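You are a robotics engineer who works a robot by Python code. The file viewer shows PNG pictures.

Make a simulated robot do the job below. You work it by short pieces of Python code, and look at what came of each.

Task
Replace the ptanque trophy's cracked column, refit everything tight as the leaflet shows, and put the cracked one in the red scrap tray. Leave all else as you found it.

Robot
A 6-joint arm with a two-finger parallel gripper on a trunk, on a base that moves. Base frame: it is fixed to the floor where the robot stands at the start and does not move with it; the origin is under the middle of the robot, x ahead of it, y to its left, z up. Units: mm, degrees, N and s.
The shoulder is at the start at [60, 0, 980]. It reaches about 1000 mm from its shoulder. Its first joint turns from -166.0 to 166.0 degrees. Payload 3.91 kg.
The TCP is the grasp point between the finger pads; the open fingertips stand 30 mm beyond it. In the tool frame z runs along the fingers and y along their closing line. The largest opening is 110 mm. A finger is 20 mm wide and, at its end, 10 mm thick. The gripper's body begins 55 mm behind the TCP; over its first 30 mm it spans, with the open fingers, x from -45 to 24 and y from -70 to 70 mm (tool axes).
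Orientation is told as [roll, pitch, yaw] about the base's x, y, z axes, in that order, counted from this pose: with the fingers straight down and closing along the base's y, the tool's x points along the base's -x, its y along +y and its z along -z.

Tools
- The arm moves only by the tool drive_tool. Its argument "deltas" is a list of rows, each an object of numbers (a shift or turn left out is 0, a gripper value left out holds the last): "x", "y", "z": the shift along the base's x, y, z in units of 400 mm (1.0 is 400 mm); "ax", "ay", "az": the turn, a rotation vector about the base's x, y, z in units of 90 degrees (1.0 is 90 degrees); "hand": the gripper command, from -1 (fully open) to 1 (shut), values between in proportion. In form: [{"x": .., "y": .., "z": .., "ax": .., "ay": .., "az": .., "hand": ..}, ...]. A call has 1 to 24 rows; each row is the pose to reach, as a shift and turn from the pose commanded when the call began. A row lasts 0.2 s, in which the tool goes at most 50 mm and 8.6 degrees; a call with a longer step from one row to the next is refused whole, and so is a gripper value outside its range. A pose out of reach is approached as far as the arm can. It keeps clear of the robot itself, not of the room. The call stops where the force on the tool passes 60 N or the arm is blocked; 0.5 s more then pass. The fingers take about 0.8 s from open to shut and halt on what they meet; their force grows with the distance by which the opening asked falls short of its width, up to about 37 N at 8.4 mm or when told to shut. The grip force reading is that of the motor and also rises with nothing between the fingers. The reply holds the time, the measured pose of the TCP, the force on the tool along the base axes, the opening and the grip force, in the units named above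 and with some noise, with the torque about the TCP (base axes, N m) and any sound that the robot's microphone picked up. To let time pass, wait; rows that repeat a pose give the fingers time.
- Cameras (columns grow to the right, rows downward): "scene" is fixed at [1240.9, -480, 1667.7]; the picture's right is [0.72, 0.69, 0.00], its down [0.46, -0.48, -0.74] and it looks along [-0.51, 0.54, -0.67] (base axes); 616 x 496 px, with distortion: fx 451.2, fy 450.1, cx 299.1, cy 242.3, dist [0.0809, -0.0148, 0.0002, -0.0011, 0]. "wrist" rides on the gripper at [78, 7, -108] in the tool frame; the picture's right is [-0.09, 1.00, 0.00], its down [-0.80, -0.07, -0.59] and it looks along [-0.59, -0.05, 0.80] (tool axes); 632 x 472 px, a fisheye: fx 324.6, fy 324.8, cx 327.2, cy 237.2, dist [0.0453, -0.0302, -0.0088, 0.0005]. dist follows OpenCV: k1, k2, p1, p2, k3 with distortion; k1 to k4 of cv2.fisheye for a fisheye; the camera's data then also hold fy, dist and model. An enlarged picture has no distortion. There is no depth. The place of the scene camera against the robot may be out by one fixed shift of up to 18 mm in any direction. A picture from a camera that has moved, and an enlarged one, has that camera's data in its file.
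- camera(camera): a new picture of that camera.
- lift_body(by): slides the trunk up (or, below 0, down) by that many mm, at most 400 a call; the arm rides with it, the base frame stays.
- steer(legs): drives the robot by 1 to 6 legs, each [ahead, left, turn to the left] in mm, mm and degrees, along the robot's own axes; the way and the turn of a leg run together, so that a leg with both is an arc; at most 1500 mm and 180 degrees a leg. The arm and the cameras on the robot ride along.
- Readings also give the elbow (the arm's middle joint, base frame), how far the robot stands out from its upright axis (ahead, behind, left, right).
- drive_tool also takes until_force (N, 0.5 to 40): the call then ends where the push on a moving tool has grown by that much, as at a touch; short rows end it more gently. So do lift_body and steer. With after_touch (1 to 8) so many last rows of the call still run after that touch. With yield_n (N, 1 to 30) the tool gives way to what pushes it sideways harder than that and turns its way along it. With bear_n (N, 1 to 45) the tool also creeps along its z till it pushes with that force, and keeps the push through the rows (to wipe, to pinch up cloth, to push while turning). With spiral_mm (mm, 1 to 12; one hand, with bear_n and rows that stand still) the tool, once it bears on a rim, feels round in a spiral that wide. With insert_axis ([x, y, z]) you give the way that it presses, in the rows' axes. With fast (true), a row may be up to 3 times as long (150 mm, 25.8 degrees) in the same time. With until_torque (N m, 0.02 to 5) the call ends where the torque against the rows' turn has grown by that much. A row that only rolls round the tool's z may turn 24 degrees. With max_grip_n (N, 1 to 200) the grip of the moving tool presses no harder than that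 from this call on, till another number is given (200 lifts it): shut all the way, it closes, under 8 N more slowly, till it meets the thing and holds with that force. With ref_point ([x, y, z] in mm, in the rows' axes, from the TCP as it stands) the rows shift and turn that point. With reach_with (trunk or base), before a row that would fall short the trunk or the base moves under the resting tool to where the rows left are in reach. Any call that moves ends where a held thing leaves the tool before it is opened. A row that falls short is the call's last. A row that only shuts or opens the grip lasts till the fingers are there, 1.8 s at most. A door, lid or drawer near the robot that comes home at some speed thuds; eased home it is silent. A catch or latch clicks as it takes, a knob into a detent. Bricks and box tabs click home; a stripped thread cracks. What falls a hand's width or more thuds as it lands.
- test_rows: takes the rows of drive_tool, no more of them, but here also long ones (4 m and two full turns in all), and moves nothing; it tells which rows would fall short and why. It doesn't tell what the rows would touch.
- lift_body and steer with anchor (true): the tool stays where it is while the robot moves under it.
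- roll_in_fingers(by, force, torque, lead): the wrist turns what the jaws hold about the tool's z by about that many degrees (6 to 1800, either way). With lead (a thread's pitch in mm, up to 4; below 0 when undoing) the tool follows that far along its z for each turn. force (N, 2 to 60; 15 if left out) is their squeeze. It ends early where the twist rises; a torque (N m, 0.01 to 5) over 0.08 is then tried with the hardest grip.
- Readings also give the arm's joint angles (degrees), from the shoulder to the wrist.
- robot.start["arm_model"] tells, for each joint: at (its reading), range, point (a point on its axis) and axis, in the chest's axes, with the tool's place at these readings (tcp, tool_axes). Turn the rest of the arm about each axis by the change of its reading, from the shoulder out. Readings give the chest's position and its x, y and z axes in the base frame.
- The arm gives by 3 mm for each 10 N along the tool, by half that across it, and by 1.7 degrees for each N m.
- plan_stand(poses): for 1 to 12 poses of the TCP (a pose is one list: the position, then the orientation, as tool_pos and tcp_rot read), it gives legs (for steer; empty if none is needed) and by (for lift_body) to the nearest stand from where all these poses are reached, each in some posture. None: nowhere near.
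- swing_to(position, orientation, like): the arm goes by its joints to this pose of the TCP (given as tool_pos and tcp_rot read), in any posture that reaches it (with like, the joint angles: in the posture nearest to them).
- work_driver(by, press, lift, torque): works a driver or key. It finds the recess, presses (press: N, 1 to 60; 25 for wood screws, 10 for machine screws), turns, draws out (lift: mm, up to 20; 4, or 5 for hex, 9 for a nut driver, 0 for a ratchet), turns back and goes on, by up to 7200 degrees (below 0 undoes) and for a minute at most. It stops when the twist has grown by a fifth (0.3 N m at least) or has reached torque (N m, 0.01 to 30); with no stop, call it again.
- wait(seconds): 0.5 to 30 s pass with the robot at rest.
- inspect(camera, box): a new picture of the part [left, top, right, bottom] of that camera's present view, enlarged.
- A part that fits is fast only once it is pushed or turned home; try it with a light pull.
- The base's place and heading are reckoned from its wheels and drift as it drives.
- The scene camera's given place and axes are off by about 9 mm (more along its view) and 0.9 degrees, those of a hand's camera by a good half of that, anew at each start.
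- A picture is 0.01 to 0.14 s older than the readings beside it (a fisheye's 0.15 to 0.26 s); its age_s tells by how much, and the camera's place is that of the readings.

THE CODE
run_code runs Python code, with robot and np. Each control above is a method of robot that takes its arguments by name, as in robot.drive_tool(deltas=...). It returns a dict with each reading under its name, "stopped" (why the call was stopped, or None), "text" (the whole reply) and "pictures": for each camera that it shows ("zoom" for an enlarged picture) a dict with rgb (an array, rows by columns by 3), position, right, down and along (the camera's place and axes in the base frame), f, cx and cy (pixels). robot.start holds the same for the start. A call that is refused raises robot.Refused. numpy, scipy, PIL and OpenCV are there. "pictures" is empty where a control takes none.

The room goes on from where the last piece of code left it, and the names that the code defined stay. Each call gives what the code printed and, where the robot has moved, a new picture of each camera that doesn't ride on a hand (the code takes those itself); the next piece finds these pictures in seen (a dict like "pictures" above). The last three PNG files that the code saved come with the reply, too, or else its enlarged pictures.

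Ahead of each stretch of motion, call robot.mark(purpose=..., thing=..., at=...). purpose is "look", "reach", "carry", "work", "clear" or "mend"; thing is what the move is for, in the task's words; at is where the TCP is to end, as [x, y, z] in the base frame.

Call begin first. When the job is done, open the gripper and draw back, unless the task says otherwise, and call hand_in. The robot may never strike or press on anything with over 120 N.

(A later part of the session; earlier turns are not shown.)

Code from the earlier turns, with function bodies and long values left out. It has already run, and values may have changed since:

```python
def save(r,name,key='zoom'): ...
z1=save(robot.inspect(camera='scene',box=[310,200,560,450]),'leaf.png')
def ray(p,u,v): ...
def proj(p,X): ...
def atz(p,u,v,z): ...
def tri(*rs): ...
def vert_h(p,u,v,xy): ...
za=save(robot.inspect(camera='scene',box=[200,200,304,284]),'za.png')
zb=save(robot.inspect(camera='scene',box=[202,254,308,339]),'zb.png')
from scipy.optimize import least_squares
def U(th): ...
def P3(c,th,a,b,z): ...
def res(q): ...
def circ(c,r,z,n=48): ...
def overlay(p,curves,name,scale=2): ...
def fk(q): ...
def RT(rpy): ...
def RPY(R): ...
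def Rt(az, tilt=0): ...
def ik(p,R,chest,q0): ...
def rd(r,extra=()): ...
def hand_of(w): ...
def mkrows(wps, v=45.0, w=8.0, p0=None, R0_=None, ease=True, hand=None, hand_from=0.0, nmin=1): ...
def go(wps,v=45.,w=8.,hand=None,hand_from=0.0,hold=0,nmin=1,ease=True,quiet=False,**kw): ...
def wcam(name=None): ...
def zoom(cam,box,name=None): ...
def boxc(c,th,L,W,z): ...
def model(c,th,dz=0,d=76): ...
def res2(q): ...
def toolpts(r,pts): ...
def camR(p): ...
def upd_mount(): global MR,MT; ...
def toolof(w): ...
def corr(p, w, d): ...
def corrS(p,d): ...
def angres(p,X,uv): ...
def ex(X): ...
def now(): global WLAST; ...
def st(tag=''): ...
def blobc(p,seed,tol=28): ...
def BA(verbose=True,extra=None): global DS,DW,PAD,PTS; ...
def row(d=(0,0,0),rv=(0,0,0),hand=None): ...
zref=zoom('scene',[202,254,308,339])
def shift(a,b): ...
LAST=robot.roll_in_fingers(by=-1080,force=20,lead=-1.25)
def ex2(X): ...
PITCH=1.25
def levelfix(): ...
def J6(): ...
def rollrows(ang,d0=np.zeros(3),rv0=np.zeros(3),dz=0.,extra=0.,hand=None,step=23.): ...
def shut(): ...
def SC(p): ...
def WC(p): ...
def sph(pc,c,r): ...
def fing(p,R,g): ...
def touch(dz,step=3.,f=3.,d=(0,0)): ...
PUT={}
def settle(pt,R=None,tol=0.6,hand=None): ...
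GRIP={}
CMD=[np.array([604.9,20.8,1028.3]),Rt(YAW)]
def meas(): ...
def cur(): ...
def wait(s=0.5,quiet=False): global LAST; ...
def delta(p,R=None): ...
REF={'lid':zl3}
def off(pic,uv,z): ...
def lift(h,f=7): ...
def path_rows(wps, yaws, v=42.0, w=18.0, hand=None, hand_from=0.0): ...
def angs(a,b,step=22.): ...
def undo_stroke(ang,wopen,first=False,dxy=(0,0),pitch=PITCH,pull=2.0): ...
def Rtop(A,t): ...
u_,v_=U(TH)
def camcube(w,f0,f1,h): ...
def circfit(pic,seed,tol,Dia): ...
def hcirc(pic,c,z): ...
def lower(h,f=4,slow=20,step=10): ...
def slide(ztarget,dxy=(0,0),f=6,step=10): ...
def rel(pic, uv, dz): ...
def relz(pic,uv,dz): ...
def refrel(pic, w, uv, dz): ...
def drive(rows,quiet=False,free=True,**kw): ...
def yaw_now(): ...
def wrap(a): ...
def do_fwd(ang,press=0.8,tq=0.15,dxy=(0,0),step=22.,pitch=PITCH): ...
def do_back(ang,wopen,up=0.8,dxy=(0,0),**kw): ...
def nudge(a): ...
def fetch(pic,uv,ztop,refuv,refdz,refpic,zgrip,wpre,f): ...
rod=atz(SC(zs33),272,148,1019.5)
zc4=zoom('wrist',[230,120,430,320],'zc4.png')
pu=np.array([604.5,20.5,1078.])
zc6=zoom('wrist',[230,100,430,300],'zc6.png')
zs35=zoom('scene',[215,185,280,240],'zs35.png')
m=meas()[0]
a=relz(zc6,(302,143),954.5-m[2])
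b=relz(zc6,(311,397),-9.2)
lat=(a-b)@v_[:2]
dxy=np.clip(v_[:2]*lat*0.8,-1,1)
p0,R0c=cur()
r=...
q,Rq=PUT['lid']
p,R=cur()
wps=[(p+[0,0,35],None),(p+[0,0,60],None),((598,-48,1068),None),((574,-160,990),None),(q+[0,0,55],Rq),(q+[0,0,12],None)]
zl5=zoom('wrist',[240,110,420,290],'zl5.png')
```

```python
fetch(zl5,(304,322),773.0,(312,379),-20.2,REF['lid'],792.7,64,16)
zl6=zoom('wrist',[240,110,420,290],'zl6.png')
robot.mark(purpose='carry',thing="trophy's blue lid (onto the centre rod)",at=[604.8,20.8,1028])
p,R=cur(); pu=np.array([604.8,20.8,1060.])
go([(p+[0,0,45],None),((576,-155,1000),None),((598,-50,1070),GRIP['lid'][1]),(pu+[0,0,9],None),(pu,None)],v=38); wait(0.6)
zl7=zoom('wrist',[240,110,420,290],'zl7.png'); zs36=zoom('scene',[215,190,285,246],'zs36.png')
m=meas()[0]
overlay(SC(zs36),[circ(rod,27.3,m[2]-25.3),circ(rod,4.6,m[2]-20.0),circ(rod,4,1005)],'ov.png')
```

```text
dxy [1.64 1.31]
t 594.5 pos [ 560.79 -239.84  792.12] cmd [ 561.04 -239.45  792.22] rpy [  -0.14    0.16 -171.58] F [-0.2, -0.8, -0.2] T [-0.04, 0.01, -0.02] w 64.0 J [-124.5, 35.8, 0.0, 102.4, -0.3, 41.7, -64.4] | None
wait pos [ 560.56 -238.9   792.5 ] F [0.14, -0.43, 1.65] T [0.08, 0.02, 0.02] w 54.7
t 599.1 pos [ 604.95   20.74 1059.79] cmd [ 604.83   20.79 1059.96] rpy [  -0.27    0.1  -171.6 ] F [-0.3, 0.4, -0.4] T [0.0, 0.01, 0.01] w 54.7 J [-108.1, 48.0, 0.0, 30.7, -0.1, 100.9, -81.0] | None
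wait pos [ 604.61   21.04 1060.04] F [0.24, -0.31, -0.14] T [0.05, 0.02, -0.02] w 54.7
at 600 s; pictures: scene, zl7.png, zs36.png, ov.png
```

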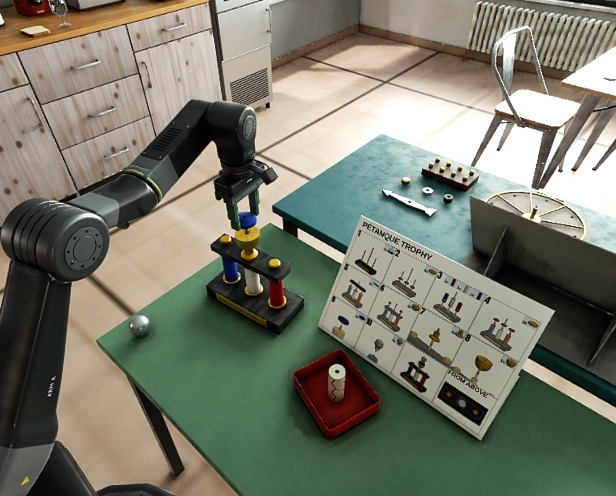

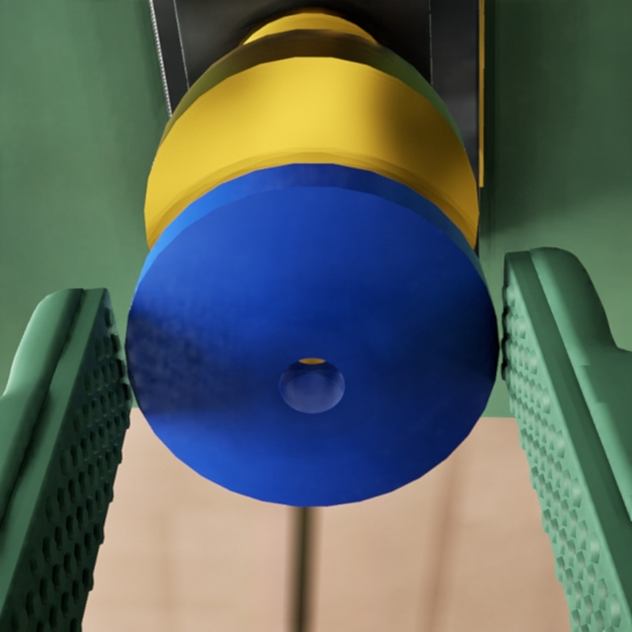

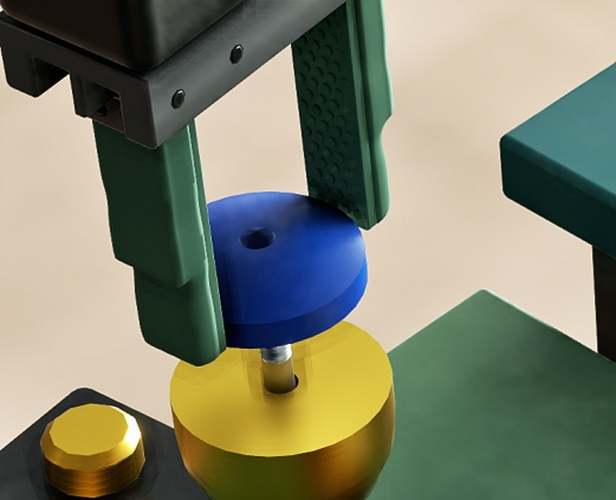

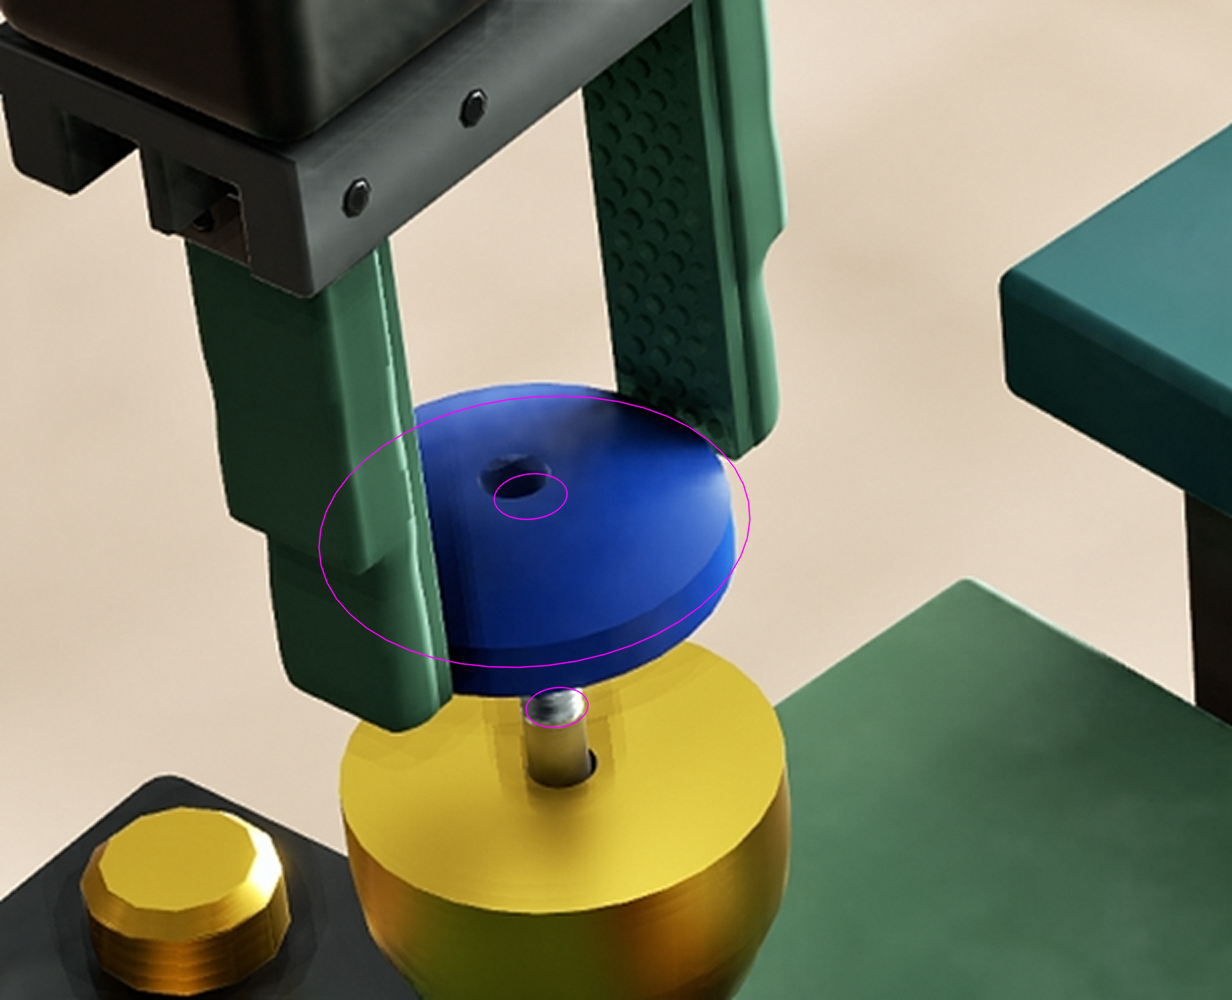

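```python
P=np.array([relz(zl7,uv,995.5-m[2]) for uv in [(145,220),(160,150),(205,96),(260,65),(310,57),(365,66),(420,97),(463,152),(479,215)]])
s=least_squares(lambda q:np.hypot(P[:,0]-q[0],P[:,1]-q[1])-q[2],[0,0,29]); print(s.x)
b=relz(zl7,(312,385),-19.6); print(b,s.x[:2]-b)
lat=(s.x[:2]-b)@v_[:2]-0.3
A=np.array([[0.62,0.79],v_[:2]]); dxy=np.linalg.solve(A,[1.3,lat]); print(dxy)
dxy=np.clip(dxy*0.85,-1.6,1.6); p0,R0c=cur()
r=drive([row((dxy[0],dxy[1],-z)) for z in (1,3.5,6,8.5,11,14,18,22,25,27.5,30,32,34,36)],until_force=4)
CMD[0][:2]=p0[:2]+dxy; CMD[1]=R0c
zl8=zoom('wrist',[240,110,420,290],'zl8.png'); zs37=zoom('scene',[215,200,285,256],'zs37.png')
```

```text
[ 0.66  0.2  28.52]
[-2.41 -0.15] [3.07 0.35]
[ 2.2  -0.08]
t 603.0 pos [ 606.19   21.65 1028.01] cmd [ 606.19   21.65 1028.01] rpy [  -0.31    0.13 -171.62] F [-0.4, -0.7, -0.9] T [-0.02, -0.01, 0.0] w 54.7 J [-108.0, 48.0, 0.0, 35.9, -0.1, 95.7, -81.1] | stopped in row 14: the force on the tool changed by as much as was asked; the commanded pose now lies on the row's line, as far along as the tool got
at 603 s; pictures: scene, zl8.png, zs37.png
```

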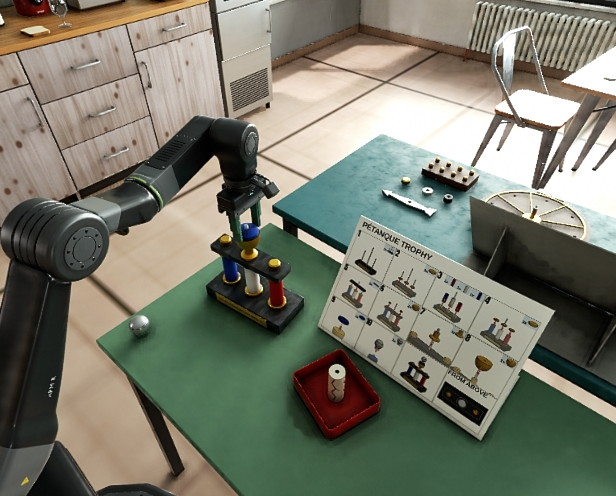

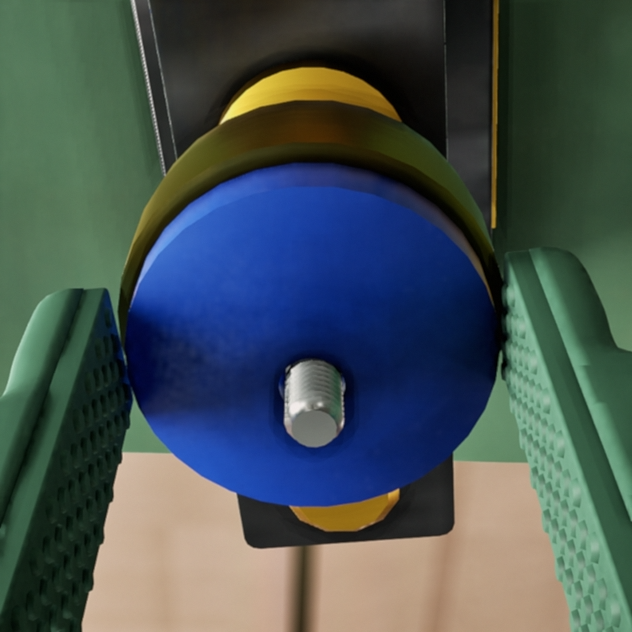

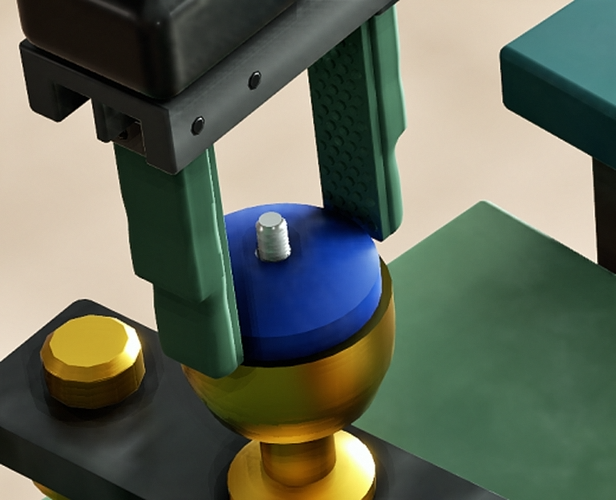

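```python
robot.mark(purpose='clear',thing="trophy's blue lid",at=[606,21,1065])
drive([row(hand=70)],quiet=True)
q,Rq=PUT['ball']
robot.mark(purpose='reach',thing="trophy's boule",at=q.round(1).tolist())
p,R=cur()
wps=[(p+[0,0,36],None),((585,-45,1068),None),((520,-165,990),None),(q+[0,0,75],Rq),(q+[0,0,14],None)]
go(wps,v=38)
wait(0.5,True); zb8=zoom('wrist',[240,130,420,310],'zb8.png'); zs38=zoom('scene',[212,205,292,270],'zs38.png')
```

```text
t 607.3 pos [ 480.22 -236.97  810.72] cmd [ 480.12 -236.43  810.86] rpy [   0.08   -0.16 -171.18] F [-1.1, 0.7, 1.1] T [0.01, 0.0, 0.01] w 69.9 J [-132.5, 37.2, 0.0, 94.3, 0.2, 48.4, -57.2] | None
at 608 s; pictures: scene, zb8.png, zs38.png
```

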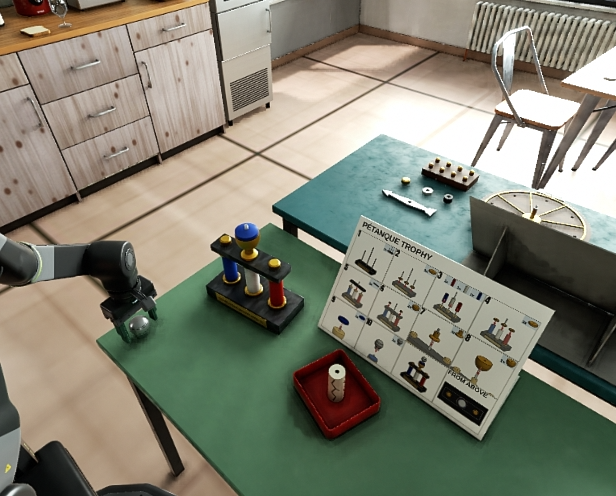

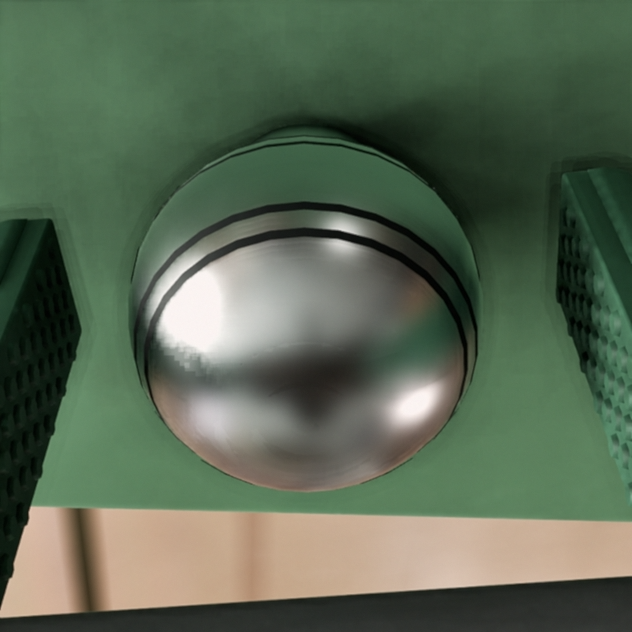

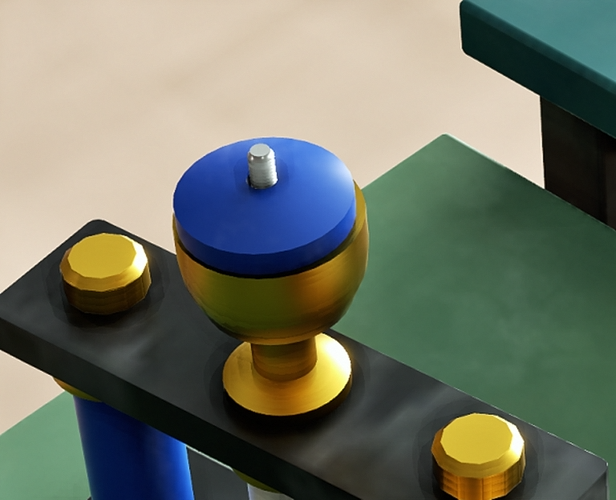

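```python
def ballpos(pic,uv,rpx,D=47.15):
    pc=WC(pic); o,d=ray(pc,*uv); a=np.arccos(ray(pc,uv[0]-rpx,uv[1])[1]@ray(pc,uv[0]+rpx,uv[1])[1])/2
    return o+d*D/2/np.sin(a)-now()[0]
m=meas()[0]; bp=ballpos(zb8,(306.5,315.5),175.5); o=relz(zb8,(306.5,315.5),794.4-m[2]); print(bp,m[2]+bp[2],o)
d=np.r_[0.85*(bp[:2]+o)/2,798.0-0.5*(m[2]+cur()[0][2])]
drive([row(d*k,hand=58) for k in (.4,.75,1)],until_force=3)
drive([row(hand=0)],max_grip_n=200,quiet=True); wait(0.5)
zb9=zoom('wrist',[240,140,420,320],'zb9.png')
```

```text
[ -1.96   0.48 -17.93] 793.0887639735573 [-1.1   0.53]
t 608.9 pos [ 478.8  -236.83  797.82] cmd [ 478.82 -236.17  797.9 ] rpy [  -0.09   -0.31 -171.14] F [1.2, 0.2, -0.1] T [-0.03, 0.03, 0.04] w 57.6 J [-132.5, 38.7, 0.0, 94.7, 0.2, 46.3, -57.2] | None
wait pos [ 479.29 -236.33  797.89] F [-0.24, -0.01, -0.6] T [-0.01, 0.0, -0.02] w 46.1
at 610 s; pictures: scene, zb9.png
```

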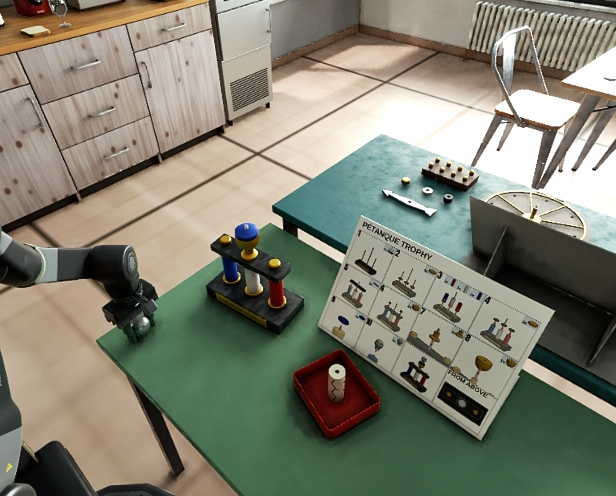

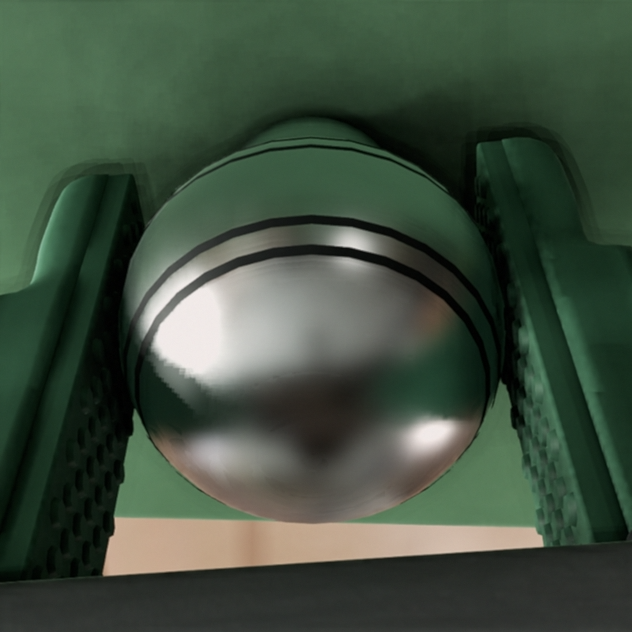

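```python
robot.mark(purpose='carry',thing="trophy's boule (onto the centre rod)",at=[604.3,21.3,1051])
p,R=cur(); pu=np.array([604.2,21.5,1074.])
go([(p+[0,0,45],None),((525,-155,1000),Rt(218)),((588,-45,1082),Rt(250)),(pu+[0,0,8],Rt(259)),(pu,None)],v=38); wait(0.6)
zb10=zoom('wrist',[240,140,420,320],'zb10.png'); zs39=zoom('scene',[215,185,275,235],'zs39.png')
m=meas()[0]
overlay(SC(zs39),[sph(SC(zs39),np.r_[rod[:2],m[2]-4],23.6),circ(rod,13,m[2]-38.5),circ(rod,2.8,1019.5)],'ov.png')
```

```text
t 613.6 pos [ 603.67   21.31 1075.55] cmd [ 604.09   21.46 1074.31] rpy [   0.09    0.2  -100.93] F [-0.7, -0.2, -1.0] T [0.03, -0.01, -0.01] w 46.1 J [-108.1, 48.4, 0.0, 27.6, -0.1, 103.7, -151.6] | None
wait pos [ 603.43   21.38 1075.5 ] F [-0.23, -0.02, -1.27] T [-0.01, 0.01, 0.02] w 46.1
at 614 s; pictures: scene, zb10.png, zs39.png, ov.png
```

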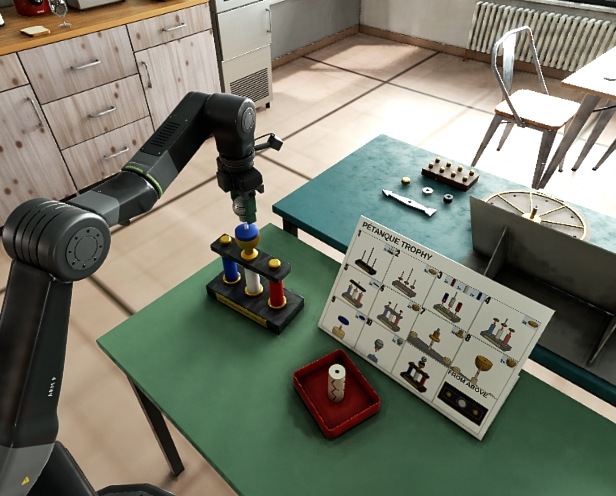

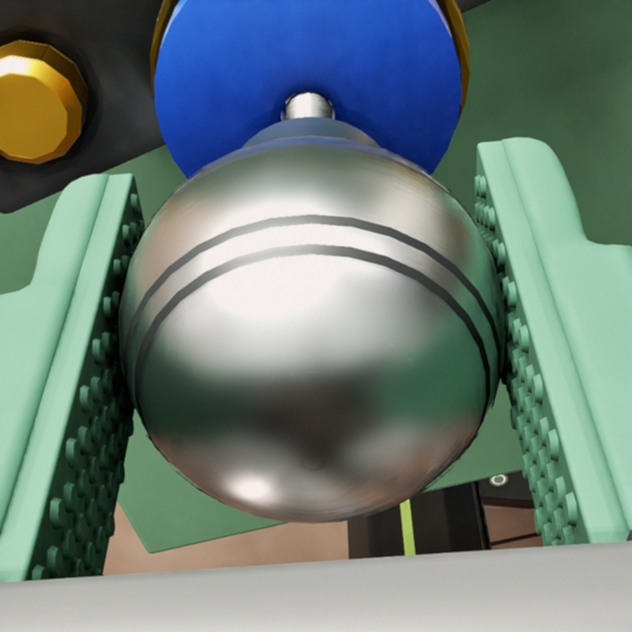

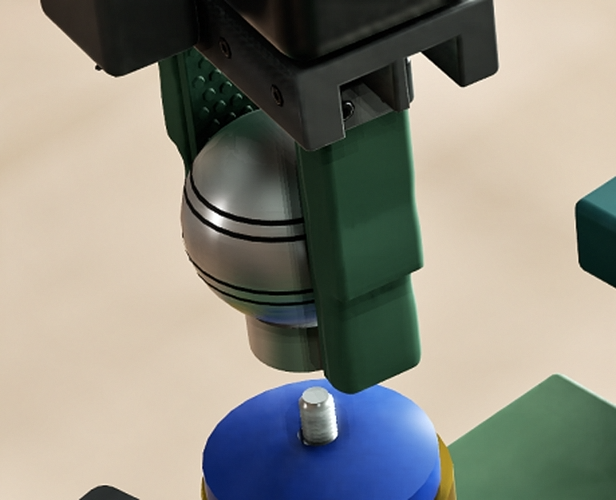

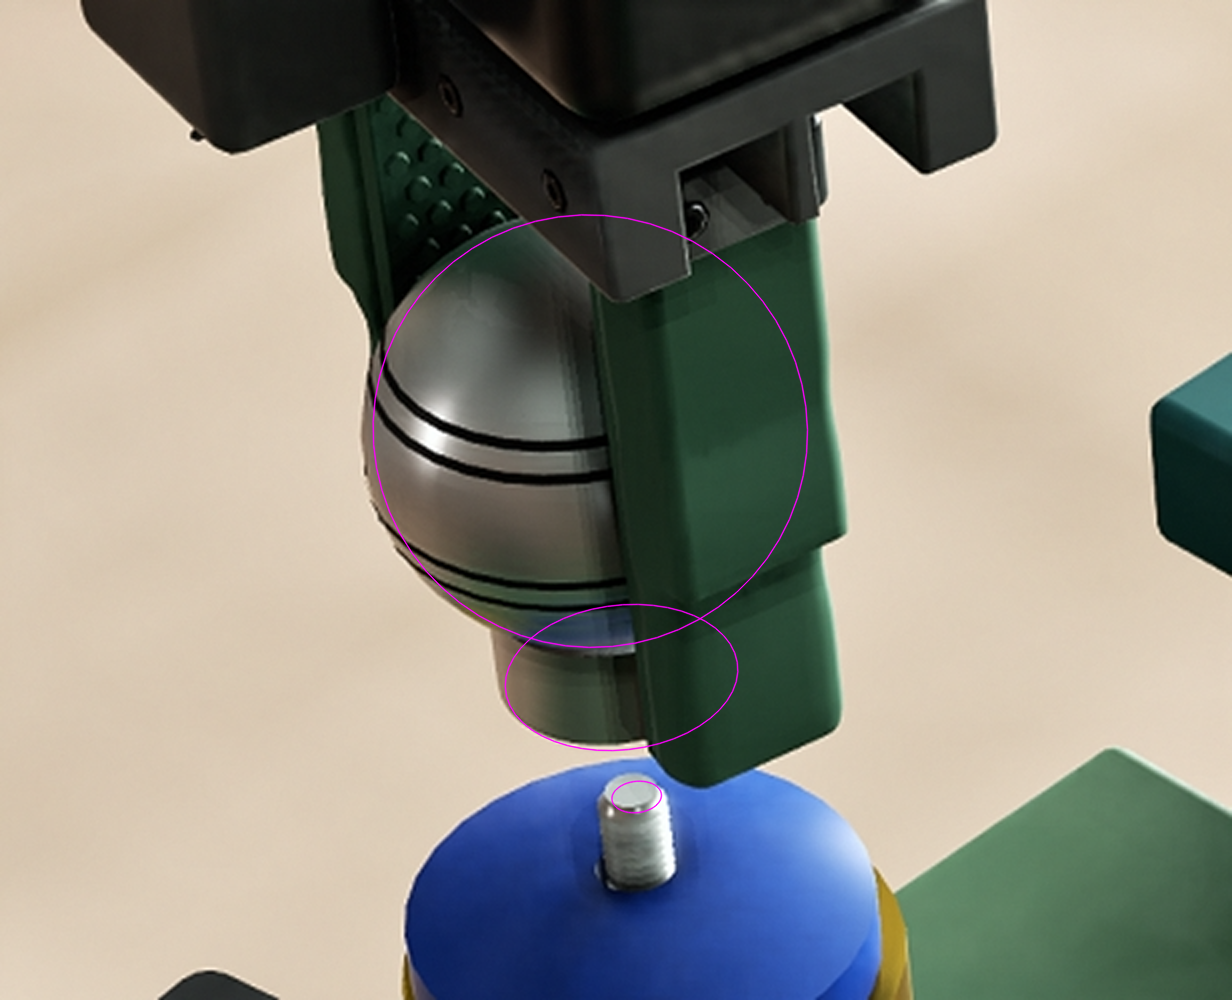

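```python
dxy=np.array([0.4,0.2]); p0,R0c=cur()
r=drive([row((dxy[0],dxy[1],-z)) for z in (3,7,11,14,16.5,19,21.5,24,26,28,30)],until_force=5)
CMD[0][:2]=p0[:2]+dxy; CMD[1]=R0c
wait(0.5); print(cur()[0]); zs40=zoom('scene',[200,180,300,260],'zs40.png')
```

```text
t 616.8 pos [ 603.5    21.4  1049.91] cmd [ 603.5    21.4  1049.91] rpy [  -0.05    0.08 -100.91] F [-1.3, 0.5, 0.3] T [0.05, 0.09, 0.0] w 46.1 J [-108.1, 48.2, 0.0, 31.9, 0.0, 99.7, -151.6] | stopped in row 11: the force on the tool changed by as much as was asked; the commanded pose now lies on the row's line, as far along as the tool got
wait pos [ 603.54   21.38 1049.93] F [-2.98, 0.11, -0.51] T [0.04, 0.07, 0.0] w 46.1
[ 604.49   21.66 1049.91]
at 617 s; pictures: scene, zs40.png
```

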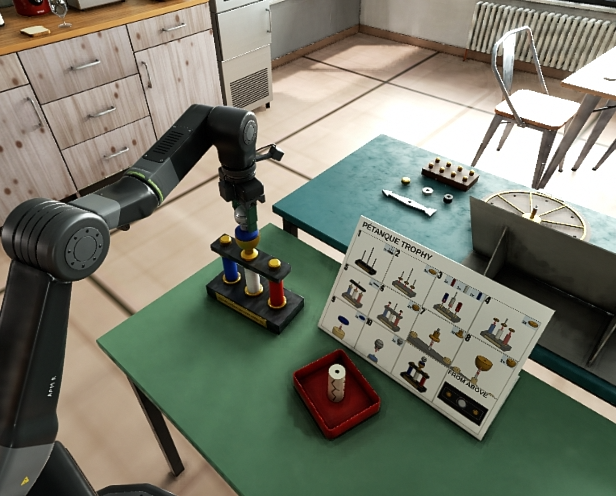

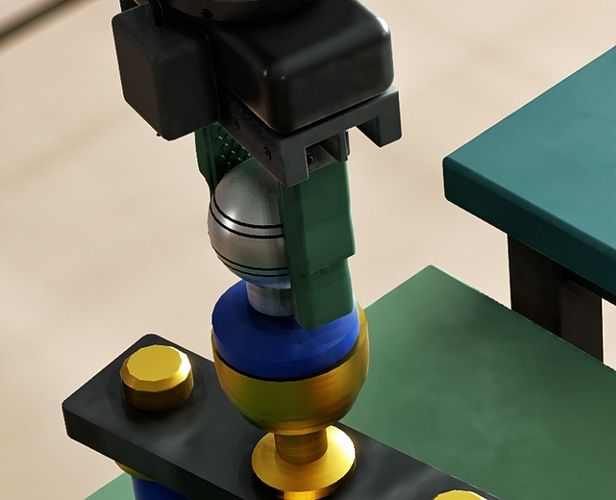

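```python
robot.mark(purpose='work',thing="trophy's boule (screw on and tighten)",at=[604.2,20.7,1046])
cB=np.array([604.15,20.7]); e=np.array([-0.2,-0.85]); p0,R0c=cur()
rows=[]
for a in angs(0,-300,20.):
    t_=np.radians(a); pe=cB-np.array([[np.cos(t_),-np.sin(t_)],[np.sin(t_),np.cos(t_)]])@e
    rows.append(row((pe[0]-p0[0],pe[1]-p0[1],-0.8-PITCH*abs(a)/360),(0,0,a),0))
r=drive(rows,free=False,until_torque=0.2); TOT=300
print(shift(zref,zoom('scene',[202,254,308,339])))
```

```text
t 621.0 pos [ 603.43   21.34 1049.92] cmd [ 603.51   21.3  1048.07] rpy [ -0.08   0.06 -41.1 ] F [-2.6, -1.7, 3.1] T [-0.02, 0.0, 0.02] w 46.1 J [-108.1, 48.3, 0.0, 31.8, 0.2, 99.7, 148.5] | None
(array([ 0.41, -0.11], dtype=float32), array([0.71, 0.93], dtype=float32))
at 621 s; pictures: scene, 842_zoom.png
```

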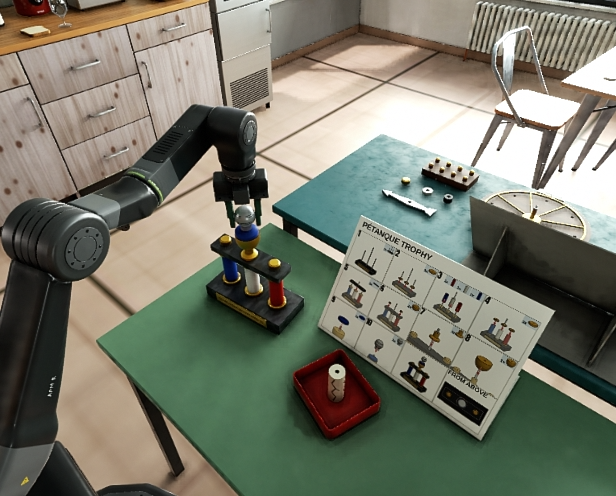

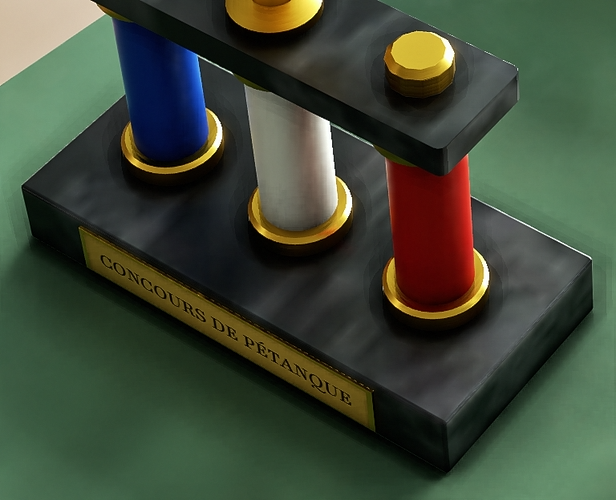

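```python
p=cur()[0]
do_back(300,58,up=0.8,dxy=tuple(np.array([603.8,20.6])-p[:2])); t,r=do_fwd(300,press=0.6,tq=0.2,step=21); TOT+=t
if not r['stopped'] and np.hypot(*r['wrist_force'][:2])<7:
    do_back(300,58,up=0.6); t,r=do_fwd(300,press=0.5,tq=0.2,step=21); TOT+=t
if not r['stopped'] and np.hypot(*r['wrist_force'][:2])<7:
    do_back(260,58,up=0.5); t,r=do_fwd(165,press=0.4,tq=0.15,step=10); TOT+=t
print(TOT); zs41=zoom('scene',[200,200,304,284],'zs41.png')
```

```text
fwd 300 pos [ 603.8    19.99 1047.27] cmd [ 603.8    20.6  1047.23] F [-0.7, -0.3, 0.0] T [-0.01, 0.01, 0.04] w 46.7 J6 148.3 None
fwd 300 pos [ 603.47   20.97 1046.92] cmd [ 603.8    20.6  1046.29] F [-1.1, 0.8, 1.8] T [0.06, 0.01, 0.04] w 46.5 J6 148.4 None
fwd 165 pos [ 603.26   21.04 1046.69] cmd [ 603.8    20.6  1045.81] F [-0.4, -4.8, 0.4] T [0.16, 0.08, 0.04] w 46.5 J6 53.3 None
1065
at 648 s; pictures: scene, zs41.png
```

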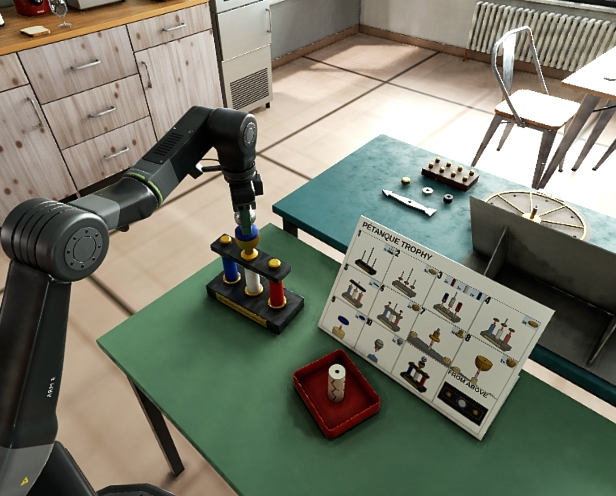

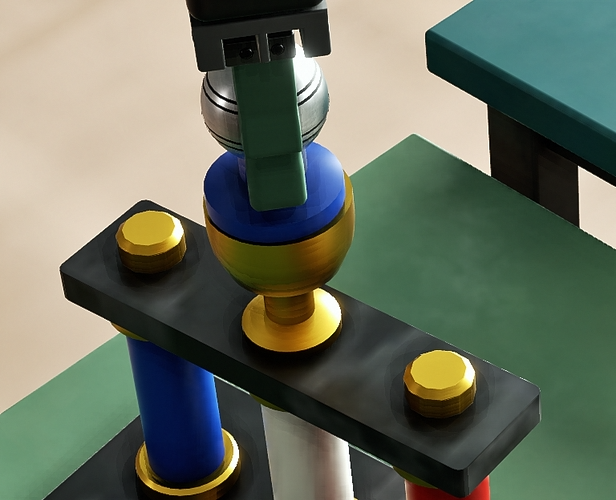

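```python
drive([row((0,-0.4,0),rv=(0,0,-7)),row((0,-0.4,0),rv=(0,0,-14)),row((0,-0.4,0),rv=(0,0,-14))],free=False); TOT+=14
tz=LAST['ft_torque'][2]
for i in range(9):
    if tz>0.22 or J6()>160: break
    a=12 if tz<0.13 else 6
    r=nudge(a); TOT+=a; tz=r['ft_torque'][2]
print(TOT); wait(0.5)
```

```text
t 648.6 pos [ 603.47   20.91 1046.39] cmd [ 603.8    20.2  1045.81] rpy [ 0.15  0.12 40.12] F [-1.4, -2.3, 0.6] T [0.06, 0.1, 0.04] w 46.5 J [-108.1, 48.1, 0.0, 32.7, 0.2, 99.0, 67.3] | None
yaw 28.5 T [0.11, -0.04, 0.19] F [-2.3, -3.5, 0.9] w 46.5 []
yaw 22.4 T [0.09, 0.03, 0.19] F [-2.1, -2.6, -0.4] w 46.5 []
yaw 16.7 T [0.22, 0.07, 0.31] F [0.5, -5.4, 1.2] w 46.5 []
1103
wait pos [ 603.1    20.6  1046.81] F [0.4, -5.93, 1.24] T [-0.18, -0.01, 0.24] w 46.5
at 651 s; pictures: scene
```

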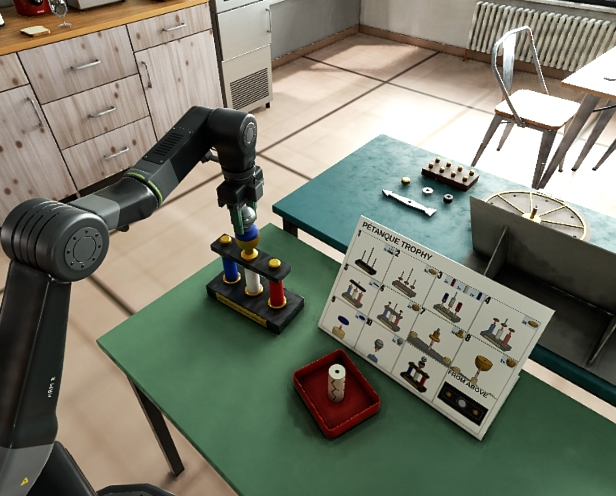

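```python
robot.mark(purpose='clear',thing="trophy",at=[640,-200,1130])
drive([row(hand=80)],quiet=True)
p,R=cur()
go([(p+[0,0,35],None),(p+[0,-3,62],None),((615,-70,1120),Rt(35)),((625,-190,1130),Rt(75))],v=36,hand=110,hand_from=0.4)
wait(0.6)
zA=zoom('scene',[200,200,304,284],'zA.png'); zB=zoom('scene',[202,254,308,339]); zW=zoom('wrist',[120,60,520,330],'zW.png')
print('top',shift(za,zA),'base',shift(zb,zB))
S1=robot.camera(camera='scene')['pictures']['scene']
print('leaflet',shift(z1,zoom('scene',[310,200,560,450],'zL.png')))
```

```text
t 655.1 pos [ 624.88 -189.07 1130.78] cmd [ 624.98 -189.81 1130.16] rpy [-0.09 -0.31 75.34] F [0.6, -0.5, -0.5] T [-0.04, 0.04, -0.02] w 110.0 J [-113.8, 16.8, 0.0, 67.0, -0.2, 95.9, 37.7] | None
wait pos [ 625.31 -189.46 1130.43] F [0.16, 0.03, 0.19] T [0.01, -0.01, -0.01] w 110.0
top (array([0.69, 0.01], dtype=float32), array([1.02, 0.84], dtype=float32)) base (array([ 0.72, -0.11], dtype=float32), array([0.9 , 0.97], dtype=float32))
leaflet (array([0.16, 0.06], dtype=float32), array([0.19, 0.09], dtype=float32))
at 656 s; pictures: scene, zA.png, zW.png, zL.png
```

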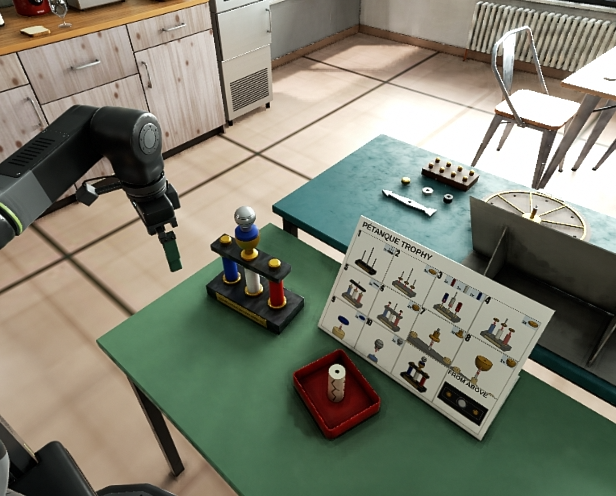

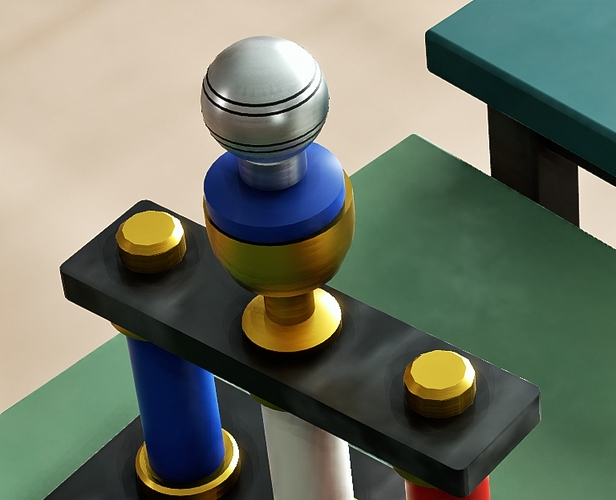

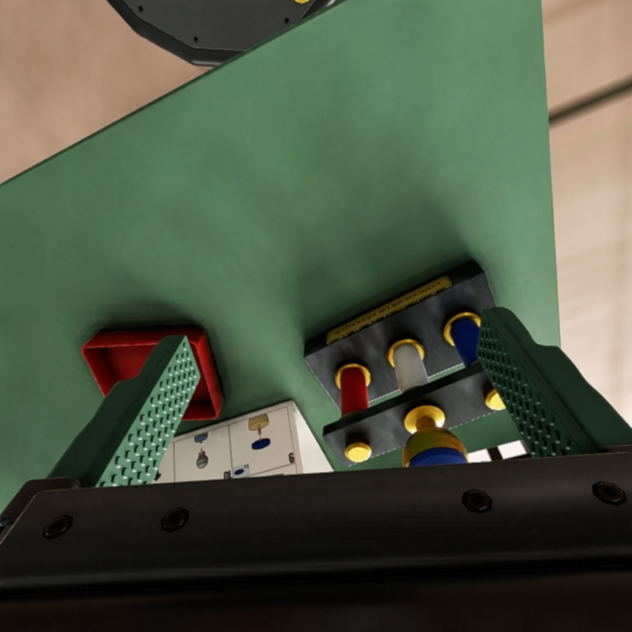

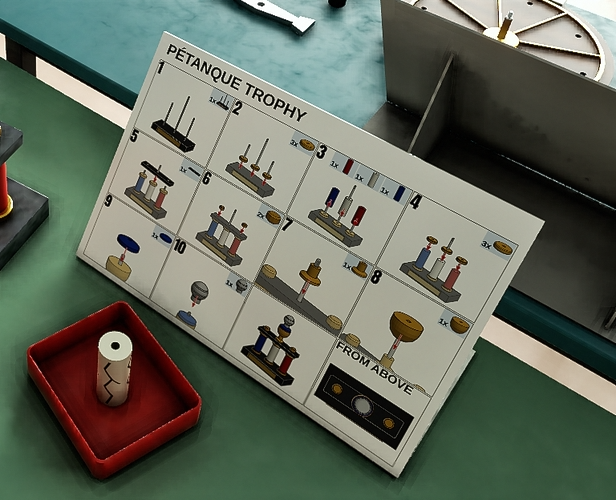

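Request:
hand_in()

```text
Handed in.
```

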